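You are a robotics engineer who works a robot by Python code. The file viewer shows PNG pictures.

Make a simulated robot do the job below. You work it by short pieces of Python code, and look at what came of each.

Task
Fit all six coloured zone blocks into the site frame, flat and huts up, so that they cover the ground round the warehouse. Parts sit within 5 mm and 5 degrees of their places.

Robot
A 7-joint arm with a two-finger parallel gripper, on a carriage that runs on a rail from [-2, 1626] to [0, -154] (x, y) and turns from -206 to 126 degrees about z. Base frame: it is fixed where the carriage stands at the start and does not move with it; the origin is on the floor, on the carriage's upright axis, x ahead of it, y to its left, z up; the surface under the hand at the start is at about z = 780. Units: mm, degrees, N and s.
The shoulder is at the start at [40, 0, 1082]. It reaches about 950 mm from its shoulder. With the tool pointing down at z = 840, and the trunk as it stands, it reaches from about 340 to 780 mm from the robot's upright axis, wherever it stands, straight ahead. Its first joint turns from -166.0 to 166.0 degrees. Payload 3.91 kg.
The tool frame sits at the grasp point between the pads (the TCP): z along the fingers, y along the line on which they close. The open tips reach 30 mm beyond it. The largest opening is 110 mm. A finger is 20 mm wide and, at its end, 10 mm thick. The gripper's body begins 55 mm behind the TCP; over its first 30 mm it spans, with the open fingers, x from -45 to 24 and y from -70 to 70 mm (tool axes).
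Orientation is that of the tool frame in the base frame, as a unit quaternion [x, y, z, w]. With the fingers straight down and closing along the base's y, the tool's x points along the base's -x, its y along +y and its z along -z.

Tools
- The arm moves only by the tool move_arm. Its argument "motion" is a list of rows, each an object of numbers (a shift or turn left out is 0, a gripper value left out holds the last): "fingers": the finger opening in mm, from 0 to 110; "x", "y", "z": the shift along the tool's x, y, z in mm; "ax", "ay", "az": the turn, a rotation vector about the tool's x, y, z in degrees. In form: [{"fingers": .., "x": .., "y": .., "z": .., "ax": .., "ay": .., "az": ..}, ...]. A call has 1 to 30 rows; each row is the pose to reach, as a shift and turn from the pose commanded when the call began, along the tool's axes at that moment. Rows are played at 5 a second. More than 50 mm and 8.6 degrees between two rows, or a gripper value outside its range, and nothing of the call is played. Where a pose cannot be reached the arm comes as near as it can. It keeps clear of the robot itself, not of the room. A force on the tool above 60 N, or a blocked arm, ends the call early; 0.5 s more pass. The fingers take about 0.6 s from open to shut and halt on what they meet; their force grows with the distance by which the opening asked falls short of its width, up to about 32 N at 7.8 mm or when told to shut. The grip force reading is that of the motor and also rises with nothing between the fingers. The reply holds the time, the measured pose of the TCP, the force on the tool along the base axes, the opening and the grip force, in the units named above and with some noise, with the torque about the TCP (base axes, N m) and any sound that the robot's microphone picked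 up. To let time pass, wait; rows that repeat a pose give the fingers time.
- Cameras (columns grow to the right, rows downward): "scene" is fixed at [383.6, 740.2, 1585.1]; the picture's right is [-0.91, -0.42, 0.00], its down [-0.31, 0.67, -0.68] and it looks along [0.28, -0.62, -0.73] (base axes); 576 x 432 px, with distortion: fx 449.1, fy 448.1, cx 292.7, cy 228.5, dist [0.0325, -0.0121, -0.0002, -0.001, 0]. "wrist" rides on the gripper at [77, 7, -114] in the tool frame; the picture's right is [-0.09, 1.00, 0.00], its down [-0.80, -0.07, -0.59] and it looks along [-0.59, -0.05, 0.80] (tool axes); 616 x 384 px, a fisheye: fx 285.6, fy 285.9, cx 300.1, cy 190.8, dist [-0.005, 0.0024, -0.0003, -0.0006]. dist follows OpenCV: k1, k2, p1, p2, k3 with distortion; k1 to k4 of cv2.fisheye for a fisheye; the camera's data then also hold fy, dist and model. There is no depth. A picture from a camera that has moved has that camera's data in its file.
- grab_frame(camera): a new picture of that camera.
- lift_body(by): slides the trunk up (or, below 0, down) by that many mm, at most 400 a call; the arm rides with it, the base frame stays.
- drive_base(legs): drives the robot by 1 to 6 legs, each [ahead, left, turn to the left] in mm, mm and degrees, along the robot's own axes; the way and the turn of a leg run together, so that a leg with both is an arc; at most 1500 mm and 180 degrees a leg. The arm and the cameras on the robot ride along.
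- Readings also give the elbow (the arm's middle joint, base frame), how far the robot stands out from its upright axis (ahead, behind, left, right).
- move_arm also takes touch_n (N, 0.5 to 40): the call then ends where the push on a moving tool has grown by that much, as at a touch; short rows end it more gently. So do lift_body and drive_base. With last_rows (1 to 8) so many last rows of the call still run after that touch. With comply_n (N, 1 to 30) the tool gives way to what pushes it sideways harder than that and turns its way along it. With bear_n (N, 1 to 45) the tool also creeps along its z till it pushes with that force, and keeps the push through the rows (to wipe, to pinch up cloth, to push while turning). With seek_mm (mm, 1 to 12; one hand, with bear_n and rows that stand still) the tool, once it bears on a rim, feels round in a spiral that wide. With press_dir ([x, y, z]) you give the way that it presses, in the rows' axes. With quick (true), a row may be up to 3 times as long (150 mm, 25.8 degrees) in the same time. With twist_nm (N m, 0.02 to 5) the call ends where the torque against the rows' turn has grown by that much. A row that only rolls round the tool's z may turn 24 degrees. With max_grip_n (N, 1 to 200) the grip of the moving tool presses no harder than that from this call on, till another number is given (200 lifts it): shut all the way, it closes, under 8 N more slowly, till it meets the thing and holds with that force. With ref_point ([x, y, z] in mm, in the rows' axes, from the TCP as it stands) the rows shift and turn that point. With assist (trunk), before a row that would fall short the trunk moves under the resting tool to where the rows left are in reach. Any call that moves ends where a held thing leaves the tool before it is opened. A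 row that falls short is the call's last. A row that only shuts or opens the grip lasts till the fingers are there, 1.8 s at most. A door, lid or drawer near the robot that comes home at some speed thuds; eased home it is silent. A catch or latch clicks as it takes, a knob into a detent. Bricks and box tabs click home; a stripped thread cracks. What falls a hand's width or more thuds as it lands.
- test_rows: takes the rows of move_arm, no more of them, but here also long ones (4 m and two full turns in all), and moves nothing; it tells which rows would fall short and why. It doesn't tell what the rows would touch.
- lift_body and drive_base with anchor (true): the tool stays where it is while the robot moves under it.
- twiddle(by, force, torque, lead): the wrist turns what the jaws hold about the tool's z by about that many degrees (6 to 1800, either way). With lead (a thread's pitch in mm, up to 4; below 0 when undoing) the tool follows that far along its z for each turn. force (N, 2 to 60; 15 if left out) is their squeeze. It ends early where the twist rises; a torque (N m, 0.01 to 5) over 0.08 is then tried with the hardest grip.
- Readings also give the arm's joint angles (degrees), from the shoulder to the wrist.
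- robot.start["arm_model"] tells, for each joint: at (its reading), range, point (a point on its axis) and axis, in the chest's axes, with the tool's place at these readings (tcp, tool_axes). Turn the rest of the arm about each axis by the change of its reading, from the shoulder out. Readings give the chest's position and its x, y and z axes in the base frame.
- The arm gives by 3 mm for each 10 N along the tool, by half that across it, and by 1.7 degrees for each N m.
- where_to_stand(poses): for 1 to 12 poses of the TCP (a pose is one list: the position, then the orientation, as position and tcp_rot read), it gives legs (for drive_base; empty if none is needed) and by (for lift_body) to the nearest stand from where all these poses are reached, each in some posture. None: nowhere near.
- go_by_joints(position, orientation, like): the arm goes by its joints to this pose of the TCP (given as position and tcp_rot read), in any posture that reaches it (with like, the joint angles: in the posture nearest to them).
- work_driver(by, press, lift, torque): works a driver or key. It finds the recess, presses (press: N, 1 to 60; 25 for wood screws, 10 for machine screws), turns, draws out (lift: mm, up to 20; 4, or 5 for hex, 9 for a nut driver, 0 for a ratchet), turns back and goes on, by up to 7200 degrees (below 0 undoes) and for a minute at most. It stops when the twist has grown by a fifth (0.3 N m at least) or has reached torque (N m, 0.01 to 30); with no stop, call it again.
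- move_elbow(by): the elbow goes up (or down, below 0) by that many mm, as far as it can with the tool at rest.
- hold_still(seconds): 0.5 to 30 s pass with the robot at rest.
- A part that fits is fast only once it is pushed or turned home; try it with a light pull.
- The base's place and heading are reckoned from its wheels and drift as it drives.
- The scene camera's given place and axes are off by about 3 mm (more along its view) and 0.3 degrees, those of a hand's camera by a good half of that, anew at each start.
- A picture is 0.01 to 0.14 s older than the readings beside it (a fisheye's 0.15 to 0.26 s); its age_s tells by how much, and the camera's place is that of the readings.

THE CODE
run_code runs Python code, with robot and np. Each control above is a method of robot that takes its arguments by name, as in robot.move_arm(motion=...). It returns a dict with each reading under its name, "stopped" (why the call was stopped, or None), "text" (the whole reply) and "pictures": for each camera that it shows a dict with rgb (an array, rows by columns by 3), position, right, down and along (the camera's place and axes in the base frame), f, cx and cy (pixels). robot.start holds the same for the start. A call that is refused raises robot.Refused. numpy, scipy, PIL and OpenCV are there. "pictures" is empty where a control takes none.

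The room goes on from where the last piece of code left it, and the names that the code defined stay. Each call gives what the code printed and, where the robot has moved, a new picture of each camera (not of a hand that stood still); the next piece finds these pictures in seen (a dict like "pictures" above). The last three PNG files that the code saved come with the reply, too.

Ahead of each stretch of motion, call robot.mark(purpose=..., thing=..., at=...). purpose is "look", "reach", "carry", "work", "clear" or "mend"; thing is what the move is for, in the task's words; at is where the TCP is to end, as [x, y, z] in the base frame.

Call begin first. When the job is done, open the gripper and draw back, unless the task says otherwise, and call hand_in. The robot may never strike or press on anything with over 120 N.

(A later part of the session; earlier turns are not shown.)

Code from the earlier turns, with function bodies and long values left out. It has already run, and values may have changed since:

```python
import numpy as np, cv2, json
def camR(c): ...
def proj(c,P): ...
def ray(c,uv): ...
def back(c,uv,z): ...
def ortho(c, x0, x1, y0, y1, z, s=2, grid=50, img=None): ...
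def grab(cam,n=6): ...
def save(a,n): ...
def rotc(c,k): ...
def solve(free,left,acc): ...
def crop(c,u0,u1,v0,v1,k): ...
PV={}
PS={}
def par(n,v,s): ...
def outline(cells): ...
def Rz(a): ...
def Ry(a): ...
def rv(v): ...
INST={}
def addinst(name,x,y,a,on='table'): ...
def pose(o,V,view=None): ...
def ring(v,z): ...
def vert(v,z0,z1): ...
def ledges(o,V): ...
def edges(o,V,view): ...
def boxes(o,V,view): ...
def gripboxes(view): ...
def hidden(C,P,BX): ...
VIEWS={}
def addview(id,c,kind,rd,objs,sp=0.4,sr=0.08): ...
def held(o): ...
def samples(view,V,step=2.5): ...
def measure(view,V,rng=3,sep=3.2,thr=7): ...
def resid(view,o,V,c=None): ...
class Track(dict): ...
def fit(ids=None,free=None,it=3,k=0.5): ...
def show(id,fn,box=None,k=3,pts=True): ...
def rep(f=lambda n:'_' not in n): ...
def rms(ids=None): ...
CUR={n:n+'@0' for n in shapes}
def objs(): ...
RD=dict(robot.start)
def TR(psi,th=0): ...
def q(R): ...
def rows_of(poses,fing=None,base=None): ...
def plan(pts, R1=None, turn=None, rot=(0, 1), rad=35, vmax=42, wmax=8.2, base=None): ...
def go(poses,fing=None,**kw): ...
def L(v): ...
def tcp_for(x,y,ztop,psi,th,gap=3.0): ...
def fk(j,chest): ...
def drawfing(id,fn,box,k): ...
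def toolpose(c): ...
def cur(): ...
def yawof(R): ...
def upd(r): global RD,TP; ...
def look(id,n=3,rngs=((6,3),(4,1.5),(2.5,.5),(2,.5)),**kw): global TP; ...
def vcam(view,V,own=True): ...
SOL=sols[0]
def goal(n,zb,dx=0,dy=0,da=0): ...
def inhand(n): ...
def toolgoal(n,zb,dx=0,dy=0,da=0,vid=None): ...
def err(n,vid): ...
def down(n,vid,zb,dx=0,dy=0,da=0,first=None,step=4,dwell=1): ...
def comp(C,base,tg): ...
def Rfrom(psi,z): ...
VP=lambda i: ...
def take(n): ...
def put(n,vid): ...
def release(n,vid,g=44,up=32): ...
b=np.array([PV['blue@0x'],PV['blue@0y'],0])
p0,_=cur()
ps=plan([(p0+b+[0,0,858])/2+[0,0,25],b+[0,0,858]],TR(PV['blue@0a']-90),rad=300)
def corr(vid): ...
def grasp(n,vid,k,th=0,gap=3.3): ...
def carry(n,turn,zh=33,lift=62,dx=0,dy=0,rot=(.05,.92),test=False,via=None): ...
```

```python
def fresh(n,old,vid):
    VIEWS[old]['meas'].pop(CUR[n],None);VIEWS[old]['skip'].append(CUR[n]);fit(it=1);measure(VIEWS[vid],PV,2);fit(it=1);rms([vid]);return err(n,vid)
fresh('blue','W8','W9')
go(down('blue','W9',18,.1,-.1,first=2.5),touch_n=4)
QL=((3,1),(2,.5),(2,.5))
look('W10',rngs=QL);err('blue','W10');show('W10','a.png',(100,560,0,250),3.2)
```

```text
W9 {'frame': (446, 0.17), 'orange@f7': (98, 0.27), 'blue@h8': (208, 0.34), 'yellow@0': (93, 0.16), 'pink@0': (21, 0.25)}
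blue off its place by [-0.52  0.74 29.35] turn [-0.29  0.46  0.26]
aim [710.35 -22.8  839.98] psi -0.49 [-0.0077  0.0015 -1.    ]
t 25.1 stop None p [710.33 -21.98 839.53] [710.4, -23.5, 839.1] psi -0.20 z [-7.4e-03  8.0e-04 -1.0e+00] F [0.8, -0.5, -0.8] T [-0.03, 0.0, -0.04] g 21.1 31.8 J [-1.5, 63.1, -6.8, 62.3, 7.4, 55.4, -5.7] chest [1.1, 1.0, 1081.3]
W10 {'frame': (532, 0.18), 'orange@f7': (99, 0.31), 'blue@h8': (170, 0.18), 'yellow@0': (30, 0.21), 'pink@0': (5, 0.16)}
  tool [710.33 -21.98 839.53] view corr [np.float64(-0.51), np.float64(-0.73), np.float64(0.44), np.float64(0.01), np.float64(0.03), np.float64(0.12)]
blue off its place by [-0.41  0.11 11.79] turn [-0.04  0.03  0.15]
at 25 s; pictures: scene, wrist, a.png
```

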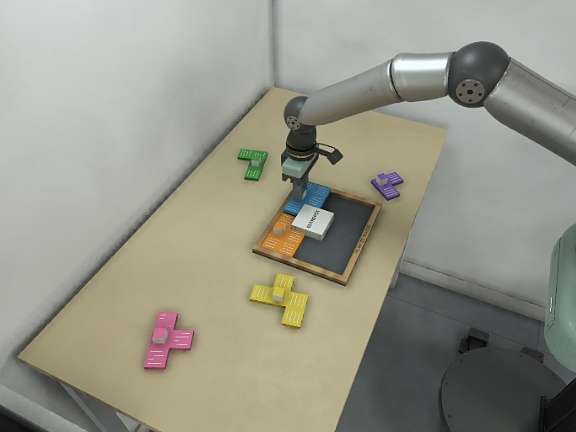

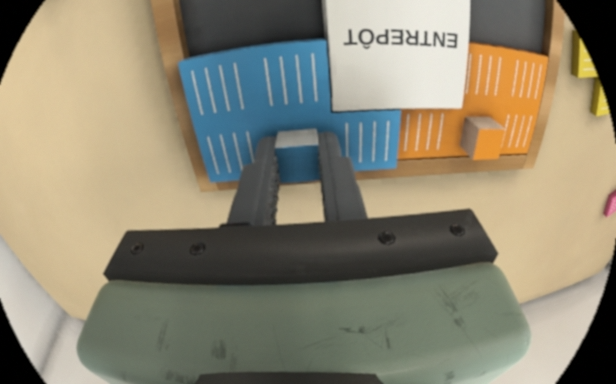

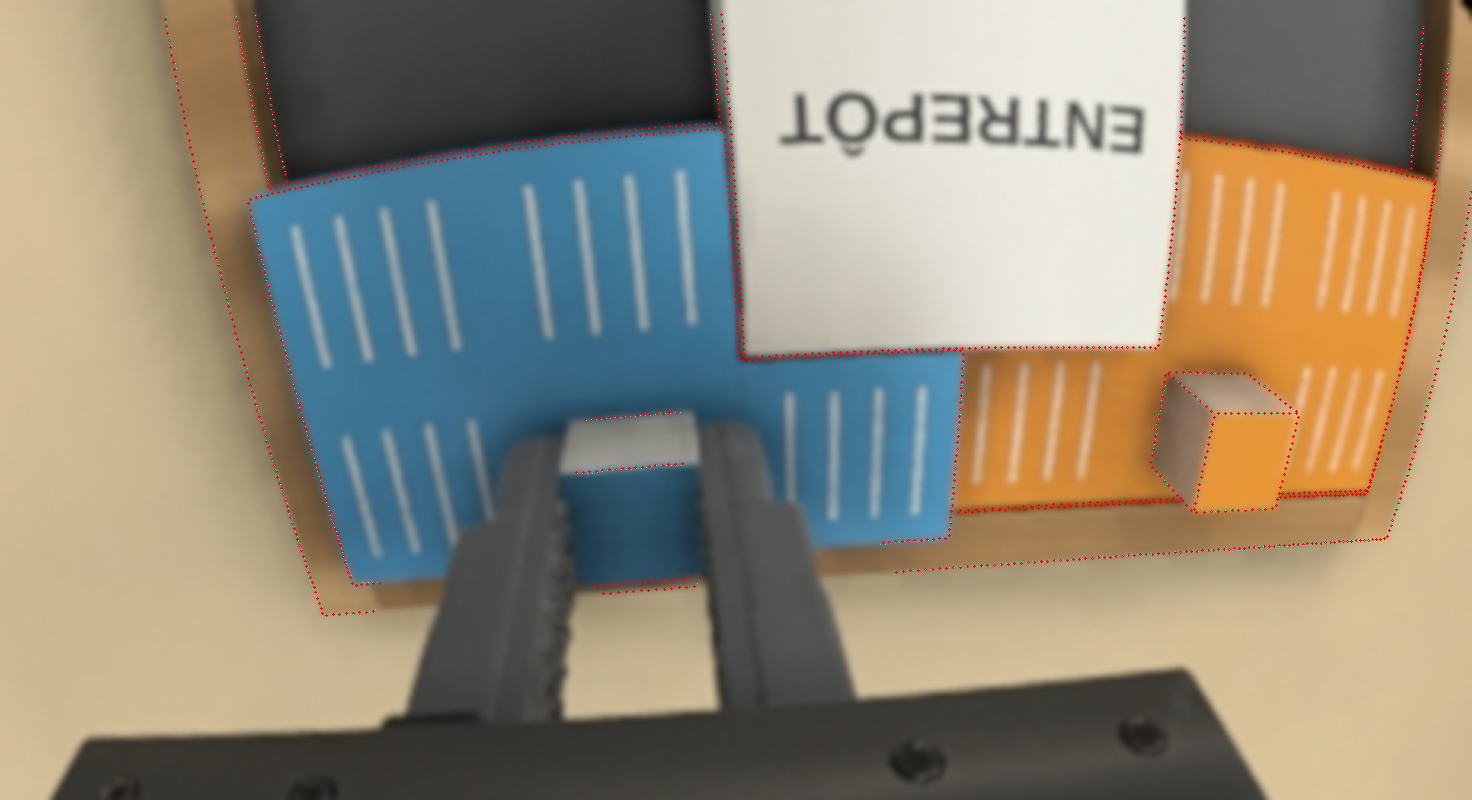

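```python
go(down('blue','W10',PV['zf']-.5,-.1,0,step=3),touch_n=4)
look('W11',rngs=QL);err('blue','W11');show('W11','a.png',(100,560,0,250),3.2)
```

```text
aim [710.62 -22.12 827.24] psi -0.35 [-0.0068  0.0015 -1.    ]
t 26.5 stop None p [710.5  -23.46 830.08] [710.9, -24.3, 827.8] psi -0.66 z [-5.4e-03  3.0e-04 -1.0e+00] F [-0.8, -0.3, 0.7] T [0.05, 0.0, -0.03] g 21.1 32.2 J [-1.4, 64.3, -6.9, 61.8, 7.5, 54.6, -5.3] chest [1.0, 1.0, 1081.4]
W11 {'frame': (625, 0.19), 'orange@f7': (127, 0.18), 'blue@h8': (191, 0.35)}
  tool [710.5  -23.46 830.08] view corr [np.float64(-0.19), np.float64(0.03), np.float64(-1.8), np.float64(-0.02), np.float64(0.09), np.float64(0.05)]
blue off its place by [ 0.06 -0.59 -0.1 ] turn [-0.09  0.02 -0.4 ]
at 27 s; pictures: scene, wrist, a.png
```

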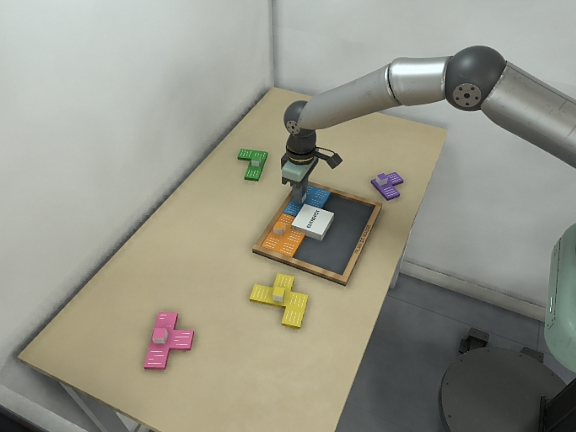

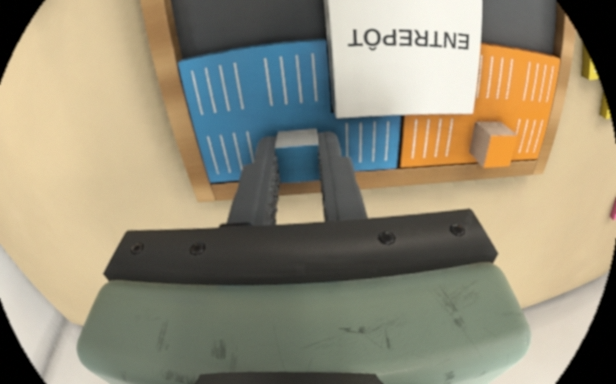

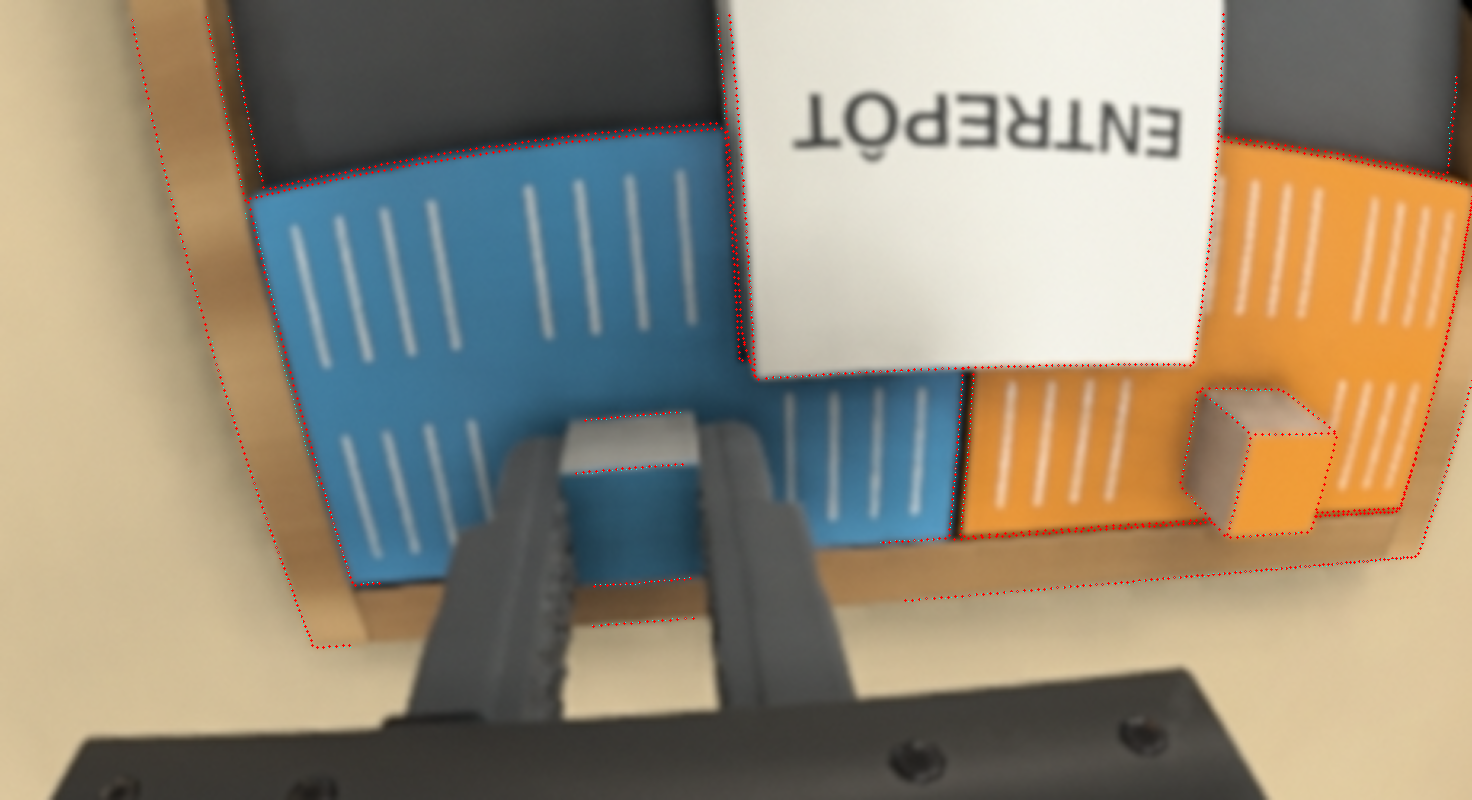

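```python
def approach(n,k,zh=856,arc=22,g=44):
    o=CUR[n];b=np.array([PV[o+'x'],PV[o+'y'],zh]);p0,_=cur()
    robot.mark(purpose='reach',thing=n+' zone block',at=L([b[0],b[1],822]))
    ps=plan([(p0+b)/2+[0,0,arc],b],TR(PV[o+'a']+90*k),rad=300);return go(ps+ps[-1:],g)
release('blue','W11')
approach('purple',1)
look('W12');rep(lambda n:'purple' in n or '@f' in n);show('W12','a.png',(0,616,0,260),2.4)
```

```text
blue off its place by [ 0.06 -0.59 -0.1 ] turn [-0.09  0.02 -0.4 ]
t 27.8 stop None p [711.68 -23.78 860.11] [711.4, -23.6, 859.9] psi -0.64 z [-6.4e-03 -2.0e-04 -1.0e+00] F [-0.5, -0.6, 0.1] T [-0.03, -0.02, 0.05] g 44.0 0.0 J [-1.5, 61.3, -7.0, 62.3, 7.2, 57.1, -5.1] chest [1.0, 1.0, 1081.3]
t 30.0 stop None p [ 542.61 -179.58  857.13] [541.5, -182.2, 856.4] psi 51.35 z [ 0.0058 -0.0015 -1.    ] F [-0.5, 0.9, 0.0] T [-0.04, -0.02, 0.04] g 44.0 0.1 J [23.3, 44.0, 4.6, 100.1, -5.3, 35.7, -67.0] chest [-0.3, 0.3, 1083.5]
W12 {'frame': (31, 0.32), 'purple@0': (275, 0.21)}
  tool [ 542.61 -179.58  857.13] view corr [np.float64(-0.17), np.float64(-0.11), np.float64(-0.55), np.float64(-0.04), np.float64(0.08), np.float64(0.39)]
purple@0x=543.45±0.41  purple@0y=-180.57±0.40  purple@0a=-38.88±0.13  orange@f7x=709.37±0.28  orange@f7y=97.66±0.29  orange@f7a=180.37±0.14  blue@f9x=709.66±0.60  blue@f9y=-23.64±0.60  blue@f9a=89.76±0.60
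at 30 s; pictures: scene, wrist, a.png
```

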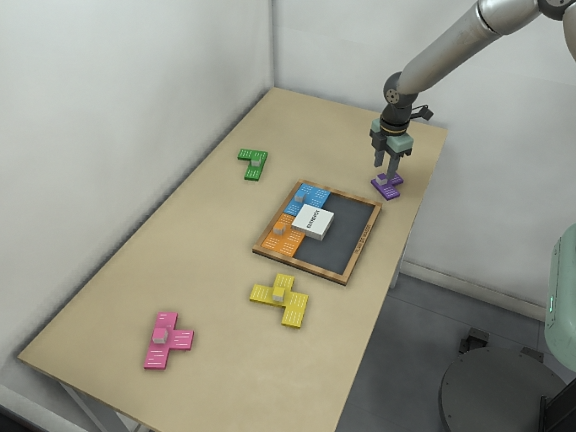

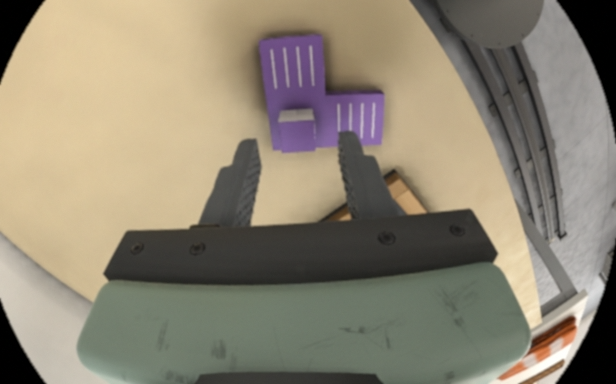

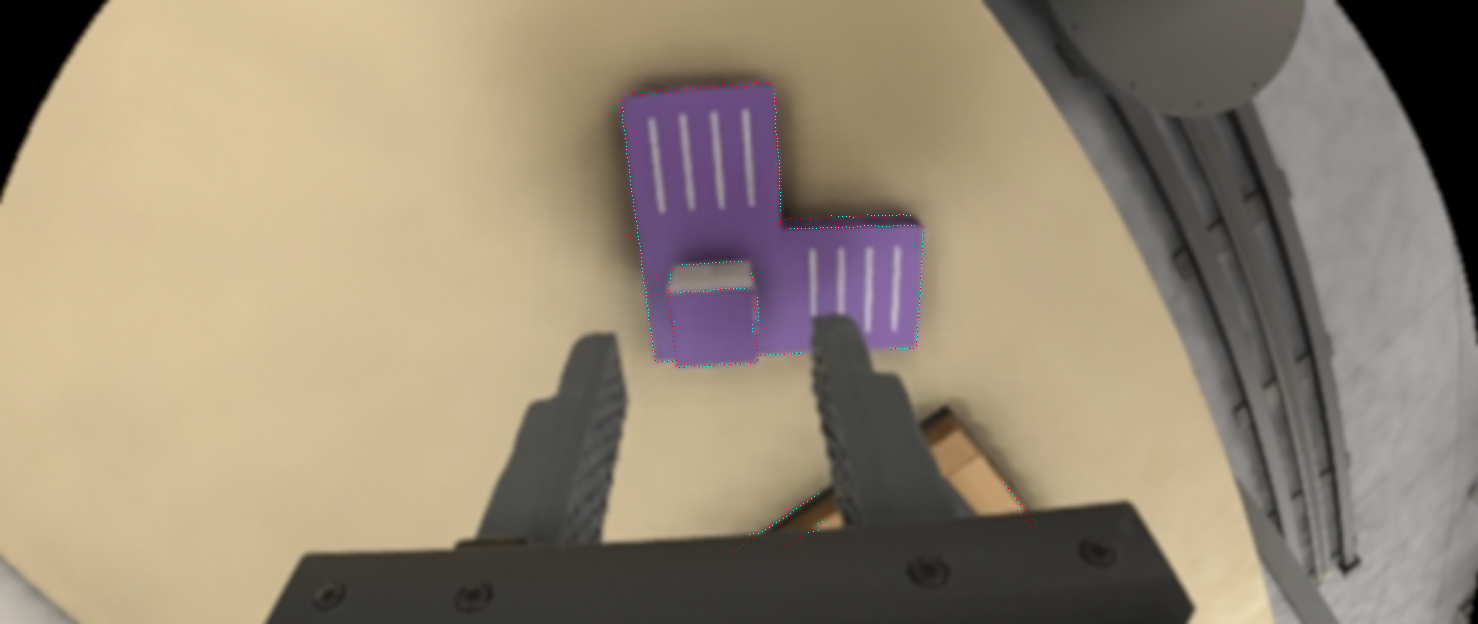

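```python
for n in PS:
    if '_' in n: PS[n]=(0,max(PS[n][1],1.0) if int(n[-1])<3 else .22)
addview.__defaults__=(1.0,.22)
fit(it=1)
grasp('purple','W12',1)
assert 19<RD['grip_width']<23
h=take('purple');look('W13');rep(lambda n:'purple' in n)
carry('purple',-51,lift=52,dx=.3)
look('W14');fresh('purple','W13','W14');rep(lambda n:'@f' in n or n in('fx','fy','fa'));show('W14','a.png',(100,560,0,250),3.2)
```

```text
aim [ 543.56 -180.46  823.05]
t 31.4 stop None p [ 543.15 -180.58  821.8 ] [542.3, -183.3, 822.0] psi 50.75 z [ 0.001   0.0043 -1.    ] F [-0.3, -0.2, 0.4] T [-0.01, -0.03, 0.02] g 20.8 32.2 J [23.3, 48.1, 4.4, 99.2, -5.4, 32.9, -66.6] chest [-0.3, 0.4, 1083.5]
W13 {'frame': (26, 0.11), 'purple@h10': (258, 0.2)}
  tool [ 543.15 -180.58  821.8 ] view corr [np.float64(-0.05), np.float64(-0.51), np.float64(-0.3), np.float64(-0.05), np.float64(0.01), np.float64(-0.01)]
purple@0x=543.40±0.45  purple@0y=-180.51±0.45  purple@0a=-38.86±0.14  purple@h10x=544.48±0.39  purple@h10y=-179.22±0.40  purple@h10a=-39.18±0.14  purple@h10z=-0.53±0.33  purple@h10rx=-0.07±0.09  purple@h10ry=0.01±0.10
13 aim [628.34 -63.05 855.33] [ 0.005   0.0026 -1.    ] 0.13401736726026092
t 34.5 stop None p [629.01 -64.51 855.35] [628.5, -65.3, 855.0] psi 0.14 z [ 0.0034  0.0026 -1.    ] F [0.1, -0.4, -0.5] T [0.0, -0.02, 0.0] g 20.8 31.9 J [1.4, 50.6, -7.5, 86.3, 8.7, 43.4, -12.6] chest [-0.3, 0.4, 1083.5]
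W14 {'frame': (559, 0.15), 'orange@f7': (101, 0.19), 'blue@f9': (9, 0.14), 'yellow@0': (124, 0.11), 'pink@0': (33, 0.15), 'purple@h10': (264, 0.27)}
  tool [629.01 -64.51 855.35] view corr [np.float64(-0.04), np.float64(0.52), np.float64(-0.77), np.float64(0.02), np.float64(0.15), np.float64(0.1)]
W14 {'frame': (557, 0.15), 'orange@f7': (101, 0.19), 'blue@f9': (13, 0.23), 'yellow@0': (124, 0.12), 'pink@0': (33, 0.13), 'purple@h10': (265, 0.29)}
purple off its place by [ 0.47 -1.03 26.52] turn [ 0.    0.22 -0.01]
fx=629.60±0.31  fy=36.81±0.29  fa=0.17±0.09  orange@f7x=709.46±0.31  orange@f7y=97.70±0.29  orange@f7a=180.31±0.14  blue@f9x=709.66±0.60  blue@f9y=-23.56±0.32  blue@f9a=90.25±0.38
at 34 s; pictures: scene, wrist, a.png
```

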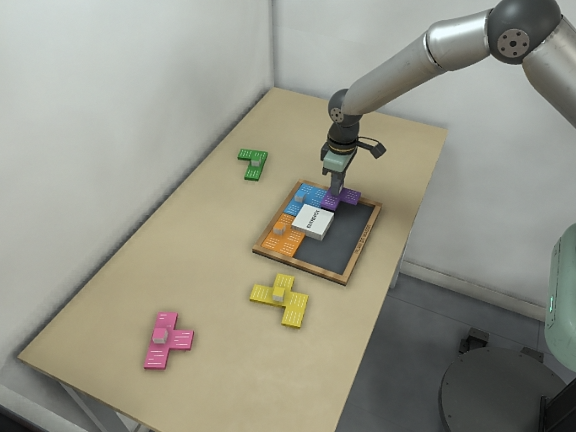

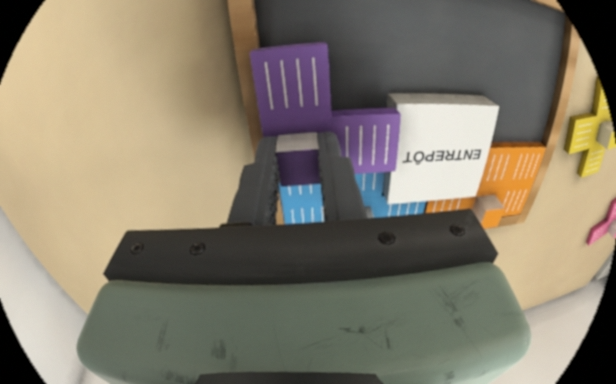

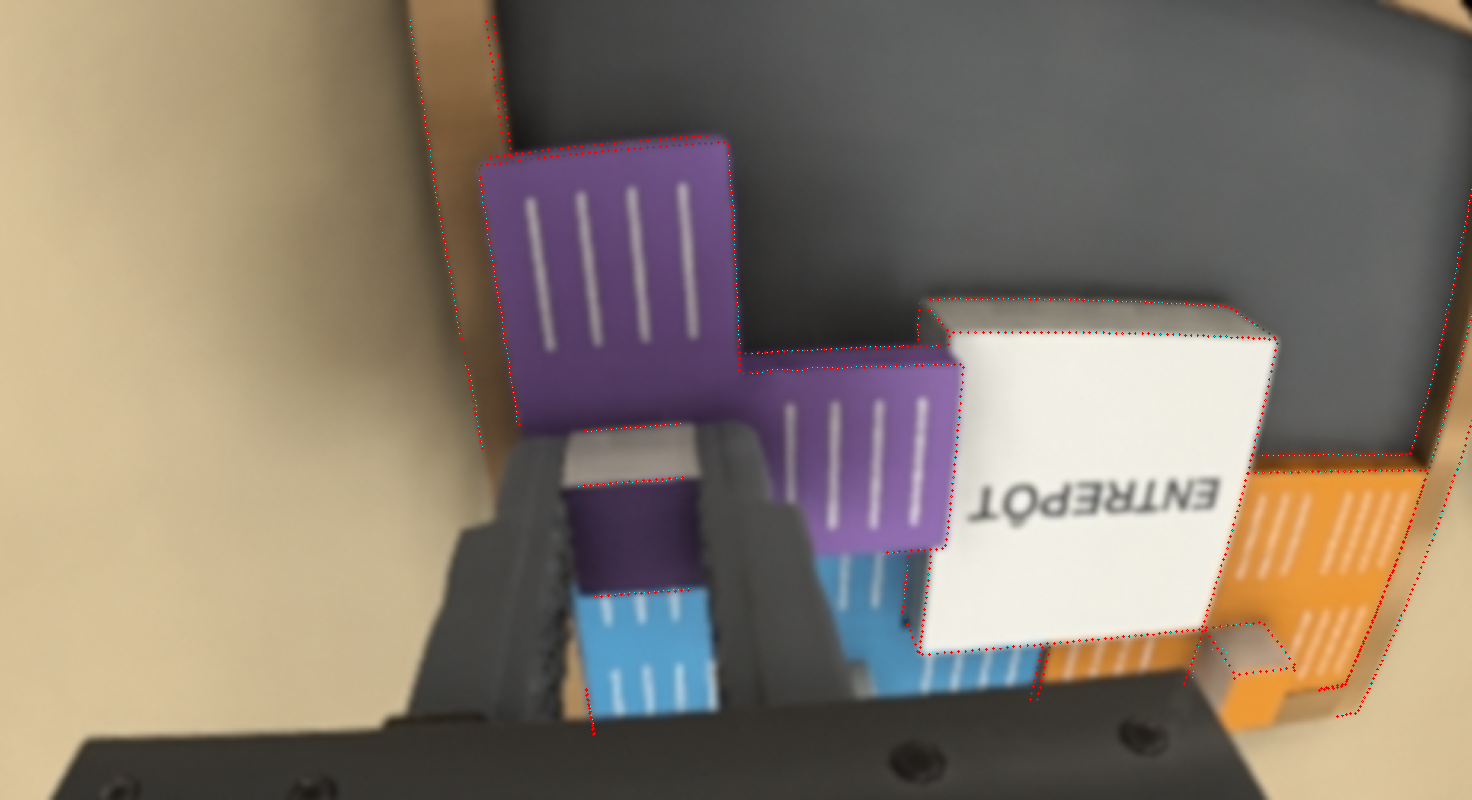

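```python
go(down('purple','W14',18,0,-.2,first=2.5),touch_n=4)
look('W15',rngs=QL);err('purple','W15');show('W15','a.png',(100,560,0,250),3.2)
```

```text
aim [628.38 -63.68 840.73] psi 0.15 [ 0.0072  0.0026 -1.    ]
t 35.9 stop None p [628.04 -62.16 839.42] [627.9, -62.7, 838.9] psi 0.20 z [ 0.0045  0.0041 -1.    ] F [0.5, 0.0, -0.9] T [0.0, 0.0, -0.01] g 20.8 32.3 J [1.4, 52.2, -7.2, 86.2, 8.8, 41.9, -12.5] chest [-0.3, 0.4, 1083.5]
W15 {'frame': (558, 0.15), 'orange@f7': (70, 0.16), 'blue@f9': (14, 0.11), 'yellow@0': (96, 0.09), 'pink@0': (18, 0.18), 'purple@h10': (235, 0.25)}
  tool [628.04 -62.16 839.42] view corr [np.float64(0.2), np.float64(-0.37), np.float64(0.49), np.float64(-0.06), np.float64(0.28), np.float64(0.04)]
purple off its place by [-0.19  0.47 11.78] turn [-0.01  0.36  0.04]
at 36 s; pictures: scene, wrist, a.png
```

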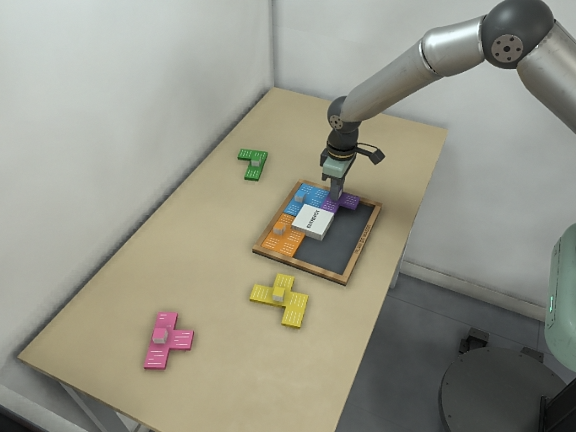

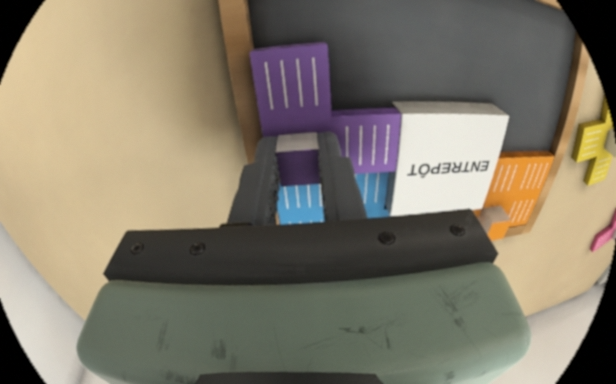

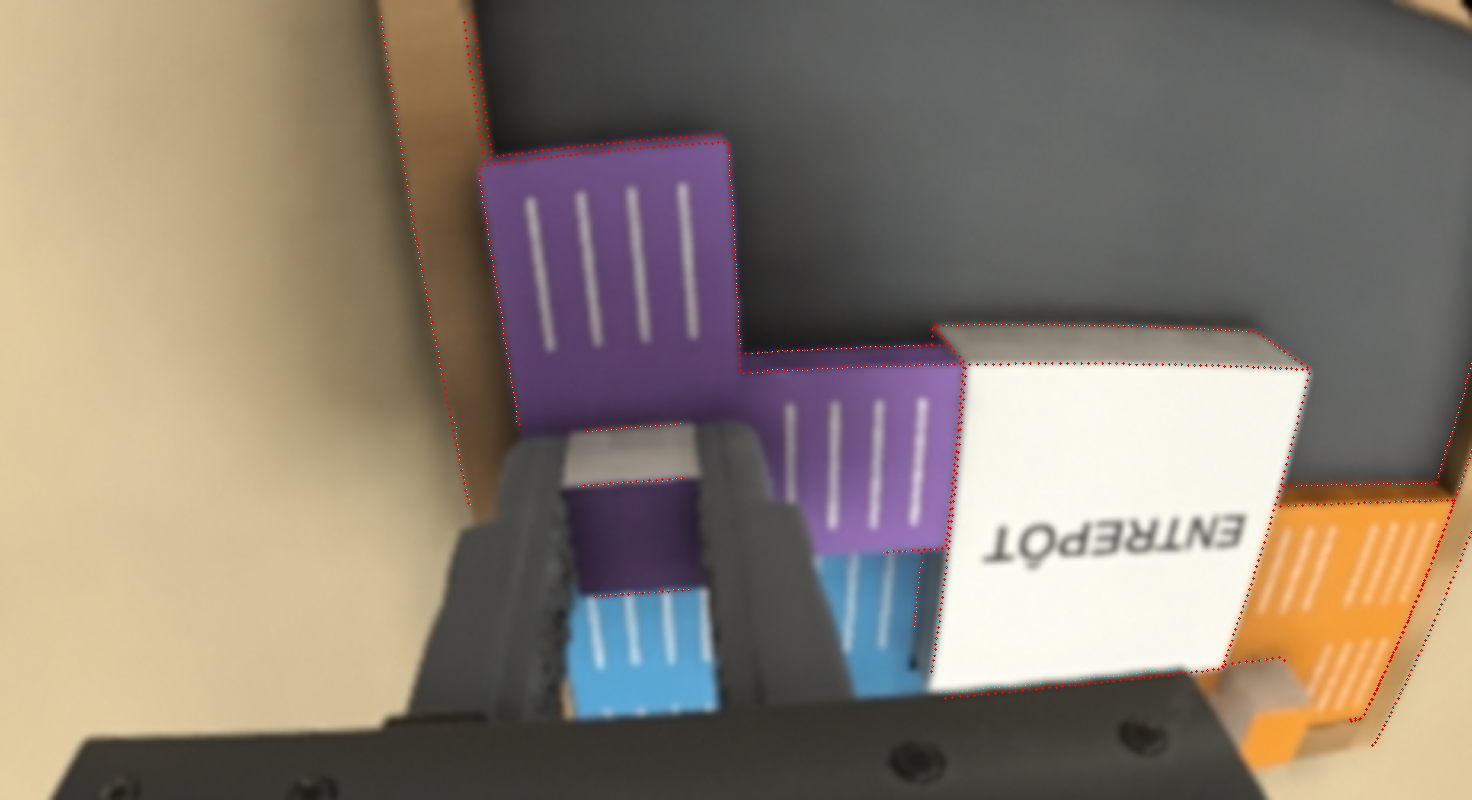

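```python
def seat(n,vid,d0=(0,0),d1=(0,0),deep=-.5):
    ps=[toolgoal(n,15.8,*d0,vid=vid),toolgoal(n,12.8,*d0,vid=vid),toolgoal(n,9.5,*d1,vid=vid),toolgoal(n,PV['zf']+deep,*d1,vid=vid)]
    print('aim',ps[-1][0].round(2));return go(ps+ps[-1:],touch_n=4)
seat('purple','W15',(-.1,.2),(.5,-.1))
look('W16',rngs=QL);err('purple','W16');show('W16','a.png',(100,560,0,250),3.2)
```

```text
aim [628.47 -62.74 827.13]
t 37.0 stop None p [628.23 -64.32 829.28] [628.3, -63.9, 827.6] psi 0.22 z [ 0.0106  0.006  -0.9999] F [-0.1, -1.1, 1.2] T [-0.06, 0.13, 0.05] g 20.8 31.8 J [1.8, 53.2, -6.9, 86.2, 9.1, 40.6, -12.9] chest [-0.4, 0.4, 1083.6]
W16 {'frame': (528, 0.13), 'orange@f7': (61, 0.17), 'blue@f9': (22, 0.14), 'yellow@0': (86, 0.08), 'pink@0': (13, 0.12), 'purple@h10': (276, 0.24)}
  tool [628.23 -64.32 829.28] view corr [np.float64(0.25), np.float64(0.66), np.float64(0.47), np.float64(0.03), np.float64(0.15), np.float64(0.03)]
purple off its place by [ 0.49 -0.43  1.63] turn [ 0.17 -0.11  0.04]
at 37 s; pictures: scene, wrist, a.png
```

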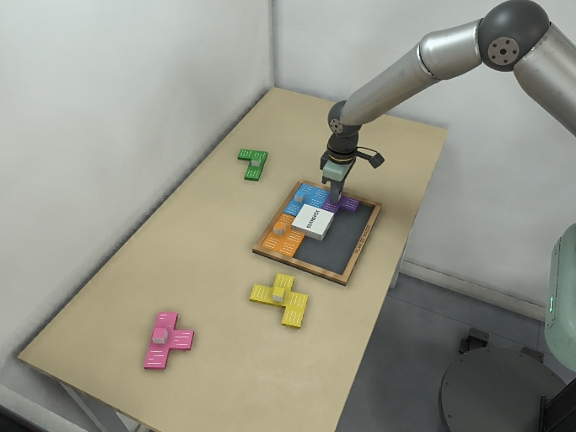

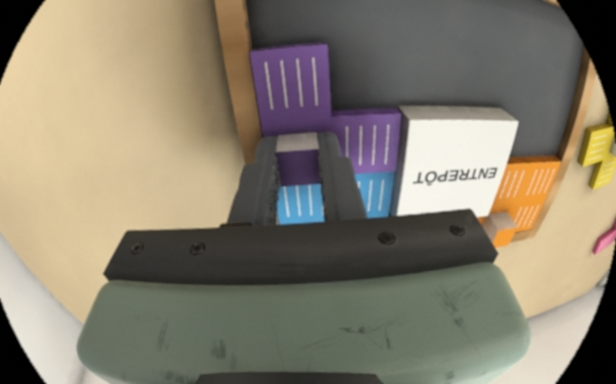

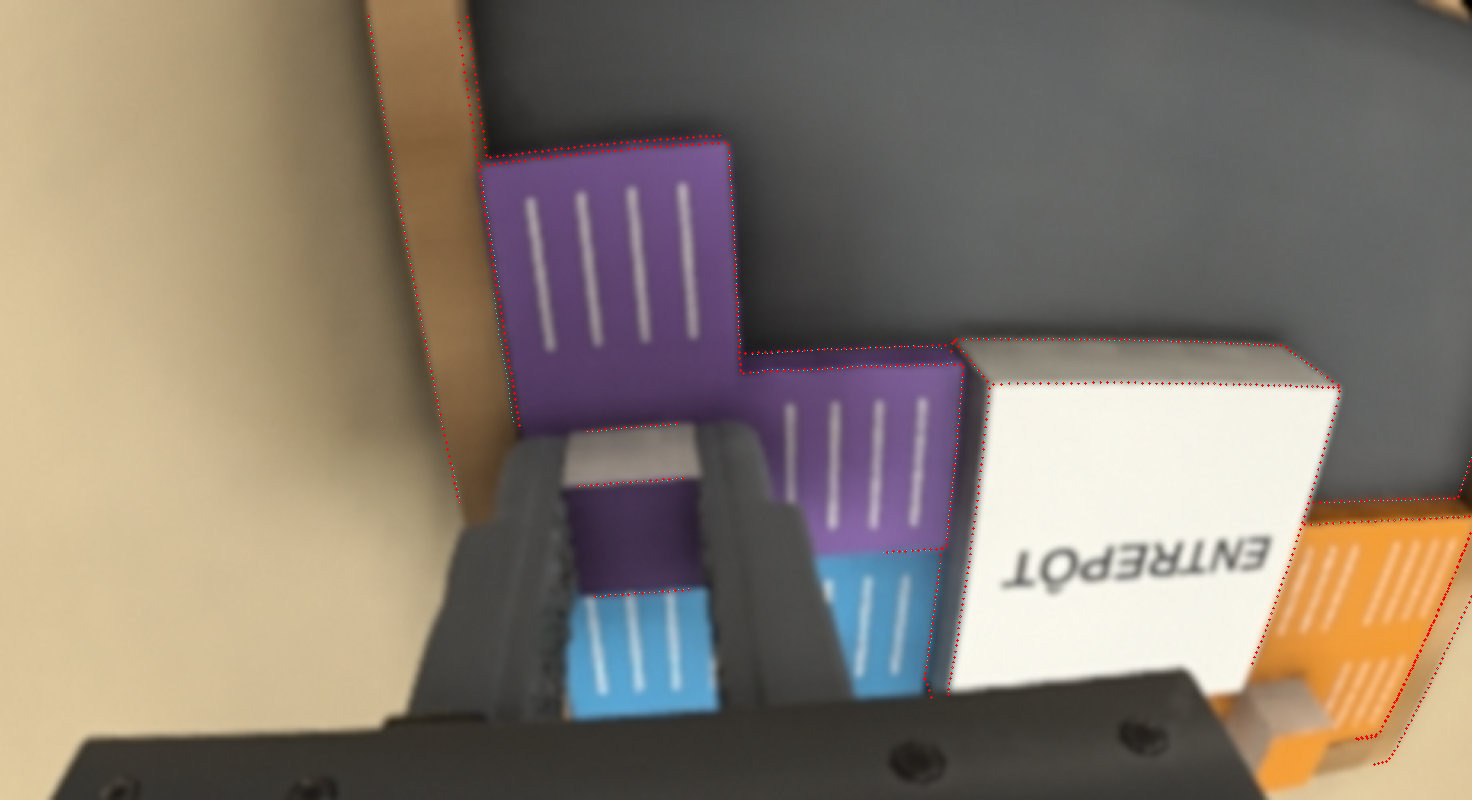

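```python
release('purple','W16')
o=CUR['green'];pg,Rg=tcp_for(PV[o+'x'],PV[o+'y'],PV['zt']+PV['t'],PV[o+'a'],38,3.3);p0,_=cur()
b=pg+Rz(PV[o+'a'])@[-12,0,32]
ps=plan([(p0+b)/2+[0,0,25],b],Rg,rad=300);ps+=ps[-1:]
t_=robot.test_rows(motion=rows_of(ps+[(pg,Rg)]))['text'];print(pg,t_);assert 'every row' in t_
robot.mark(purpose='reach',thing='green zone block',at=L(pg))
go(ps,44)
look('W17');rep(lambda n:'green' in n);show('W17','a.png',(0,616,0,260),2.4)
```

```text
purple off its place by [ 0.49 -0.43  1.63] turn [ 0.17 -0.11  0.04]
t 38.3 stop None p [628.73 -63.28 860.45] [628.6, -63.6, 861.2] psi 0.10 z [ 0.009   0.0077 -0.9999] F [0.3, 0.4, 0.6] T [0.01, 0.02, -0.01] g 44.0 0.0 J [1.5, 49.9, -7.2, 86.6, 8.6, 43.5, -12.5] chest [-0.2, 0.4, 1083.5]
[ 863.8276711  -112.25934786  822.34146014] every row is in reach
t 40.5 stop None p [ 852.18 -116.19  852.23] [852.3, -116.3, 852.2] psi 14.39 z [ 0.5996  0.1524 -0.7857] F [-0.6, 0.4, 0.1] T [0.05, -0.01, 0.01] g 44.0 0.0 J [17.6, 73.1, 14.3, 47.5, 11.8, 26.9, -40.8] chest [-0.3, 0.3, 1083.5]
W17 {'green@0': (429, 0.19)}
  tool [ 852.18 -116.19  852.23] view corr [np.float64(-0.66), np.float64(0.62), np.float64(1.27), np.float64(-0.08), np.float64(0.12), np.float64(-0.06)]
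green@0x=880.77±0.57  green@0y=-108.30±0.55  green@0a=14.51±0.21
at 40 s; pictures: scene, wrist, a.png
```

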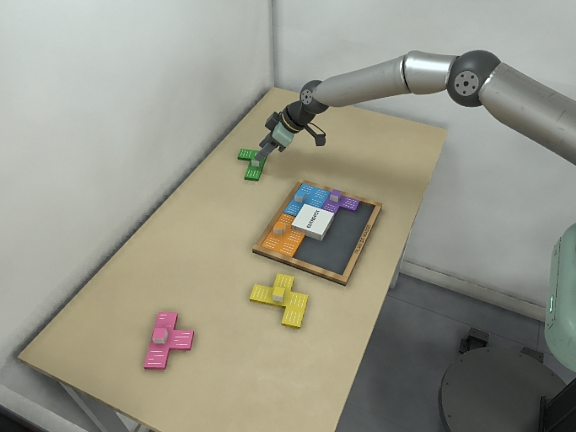

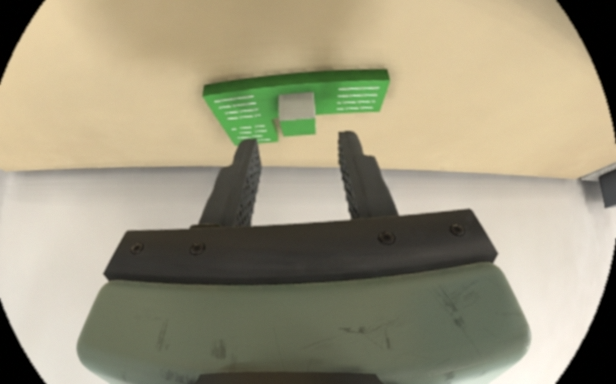

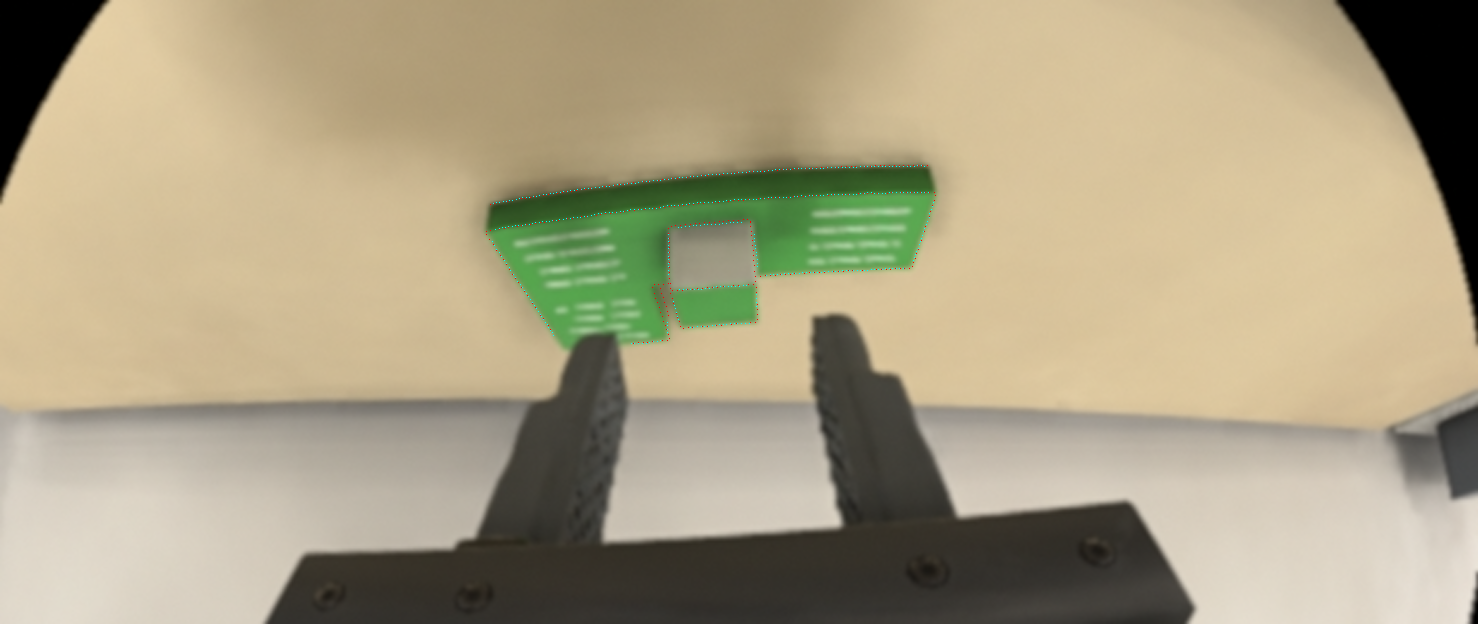

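```python
def grasp(n,vid,k,th=0,gap=3.3,fwd=0):
    o=CUR[n];e=corr(vid);psi=PV[o+'a']+90*k;p,R=tcp_for(PV[o+'x'],PV[o+'y'],PV['zt']+PV['t'],psi,th,gap);p=p-e[:3]+Rz(psi)@[fwd*np.sign(th),0,0];R=rv(e[3:]).T@R
    print('aim',p.round(2));ps=plan([p],R);g=RD['grip_width']
    return go(ps+[ps[-1]],list(np.linspace(g,38,len(ps)))+[0])
rep(lambda n:n in('zt','t','hh','w'))
grasp('green','W17',0,38,3.5,5)
h=take('green');look('W18');rep(lambda n:'green' in n);show('W18','a.png',(100,500,0,250),3.5)
p0,_=cur()
ps=carry('green',-104,lift=66,via=[p0+[-25,0,66]],test=True);print(robot.test_rows(motion=rows_of(ps))['text'])
```

```text
zt=780.11±1.21  t=9.20±0.05  w=21.61±0.04  hh=20.10±0.05
aim [ 869.4  -112.03  821.34]
t 41.9 stop None p [ 870.17 -111.98  823.36] [869.1, -112.7, 824.1] psi 14.40 z [ 0.5957  0.1541 -0.7883] F [0.0, 0.1, 0.2] T [0.08, 0.01, -0.01] g 21.0 32.3 J [15.4, 81.0, 13.2, 35.2, 11.3, 31.3, -39.5] chest [-0.3, 0.4, 1083.5]
W18 {'green@h12': (434, 0.2)}
  tool [ 870.17 -111.98  823.36] view corr [np.float64(0.0), np.float64(0.0), np.float64(0.0), np.float64(0.0), np.float64(0.0), np.float64(0.0)]
green@0x=880.86±0.56  green@0y=-108.27±0.55  green@0a=14.50±0.21  green@h12x=882.46±0.72  green@h12y=-108.83±0.38  green@h12a=14.31±0.16  green@h12z=-0.81±0.33  green@h12rx=-0.06±0.07  green@h12ry=0.04±0.09
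21 aim [589.35 149.43 857.16] [ 0.0041 -0.6161 -0.7877] -89.78605887094072
every row is in reach
at 42 s; pictures: scene, wrist, a.png
```

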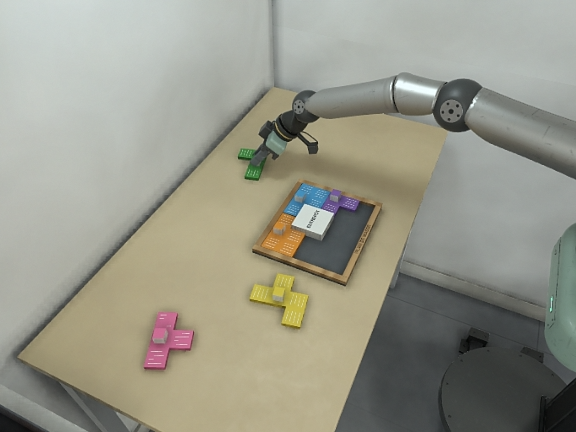

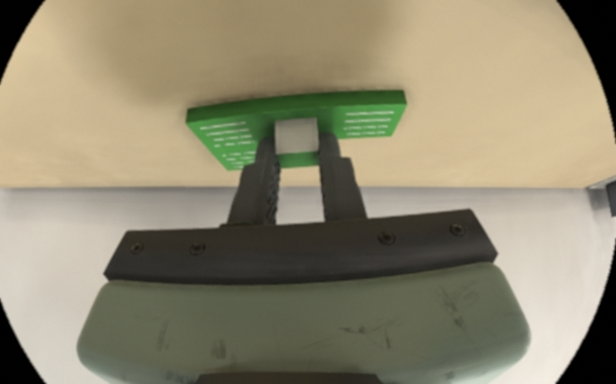

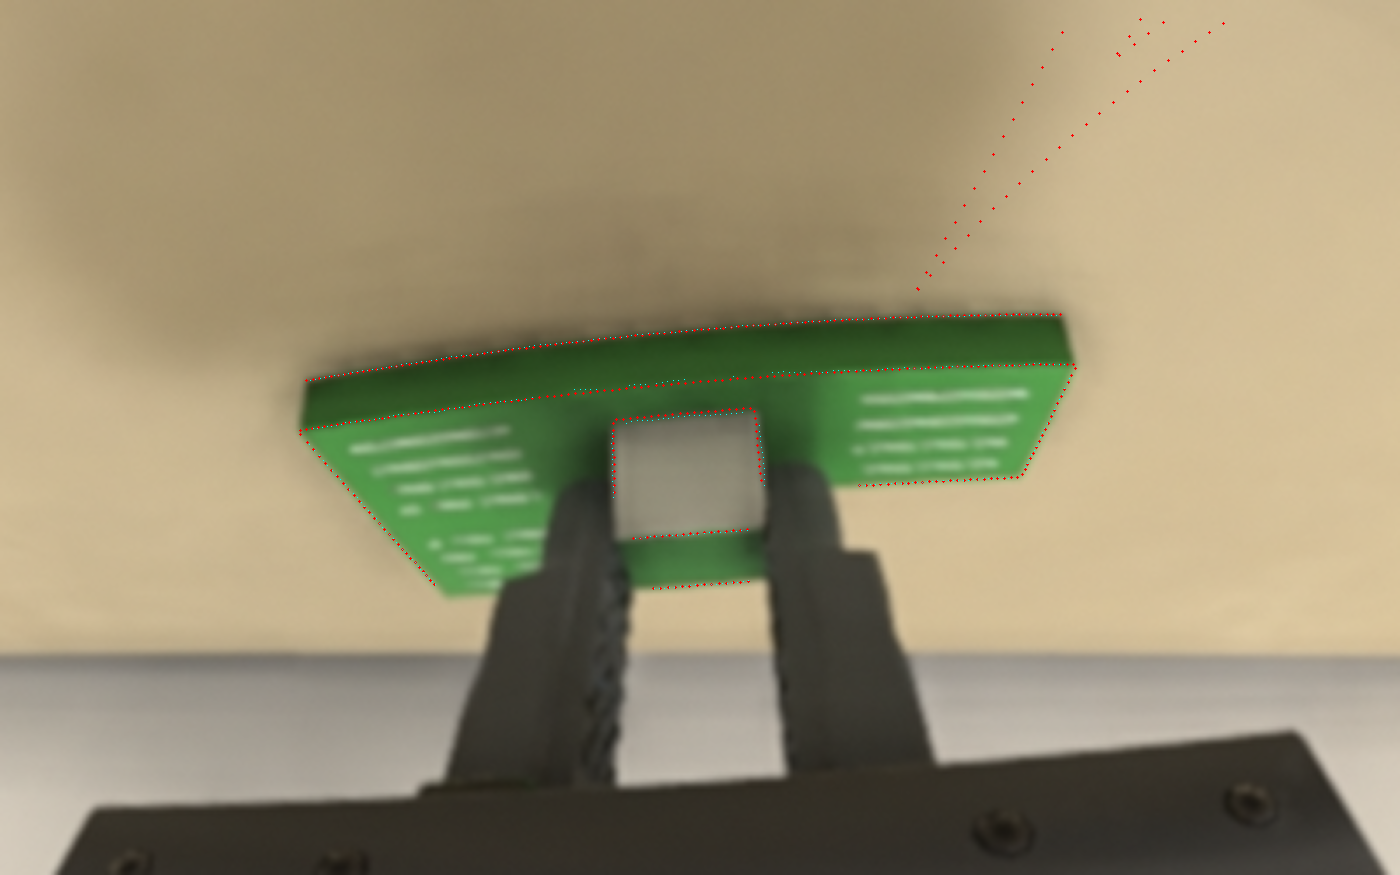

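```python
_samples=samples
def samples(view,V,step=2.5):
    out=[]
    for o,ei,t,u,n,end in _samples(view,V,step):
        E=edges(o,V,view);d=E[ei,0]+t[:,None]*(E[ei,1]-E[ei,0])-view['cam']['position']
        ok=d@view['R0'][2]>.3*np.linalg.norm(d,axis=1);out.append((o,ei[ok],t[ok],u[ok],n[ok],end[ok]))
    return out
carry('green',-104,zh=24,lift=66,via=[p0+[-25,0,66]],dy=-1.5,rot=(.05,.88))
look('W19');fresh('green','W18','W19');rep(lambda n:'@f' in n or n in('fx','fy','fa') or 'green@h' in n);show('W19','a.png',(100,560,0,250),3.2)
```

```text
21 aim [589.36 147.93 848.16] [ 0.0041 -0.6161 -0.7877] -89.78605887094072
t 46.2 stop None p [587.58 147.61 847.1 ] [588.7, 147.4, 846.9] psi -89.62 z [ 0.0059 -0.6186 -0.7857] F [0.1, 0.3, -0.8] T [0.01, -0.02, 0.02] g 21.0 31.5 J [-61.9, 81.0, -66.7, 79.8, 34.7, 65.2, 93.0] chest [-0.2, 0.4, 1083.5]
W19 {'frame': (661, 0.32), 'orange@f7': (98, 0.31), 'blue@f9': (17, 0.29), 'yellow@0': (13, 0.08), 'purple@f11': (27, 0.2), 'green@h12': (428, 1.1)}
  tool [587.58 147.61 847.1 ] view corr [np.float64(-0.03), np.float64(0.22), np.float64(0.28), np.float64(0.11), np.float64(0.03), np.float64(0.08)]
W19 {'frame': (661, 0.32), 'orange@f7': (96, 0.3), 'blue@f9': (17, 0.28), 'yellow@0': (13, 0.09), 'purple@f11': (27, 0.19), 'green@h12': (427, 0.97)}
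green off its place by [-1.8  -1.68 16.8 ] turn [-0.17 -0.01  0.33]
fx=629.57±0.27  fy=36.80±0.26  fa=0.15±0.08  orange@f7x=709.53±0.27  orange@f7y=97.68±0.26  orange@f7a=180.24±0.11  blue@f9x=709.62±0.38  blue@f9y=-23.56±0.28  blue@f9a=90.19±0.24  purple@f11x=630.30±0.60  purple@f11y=-63.65±0.49  purple@f11a=270.17±0.53  green@h12x=882.62±0.62  green@h12y=-108.93±0.35  green@h12a=14.41±0.19  green@h12z=-0.99±0.29  green@h12rx=-0.01±0.08  green@h12ry=-0.02±0.09
at 46 s; pictures: scene, wrist, a.png
```

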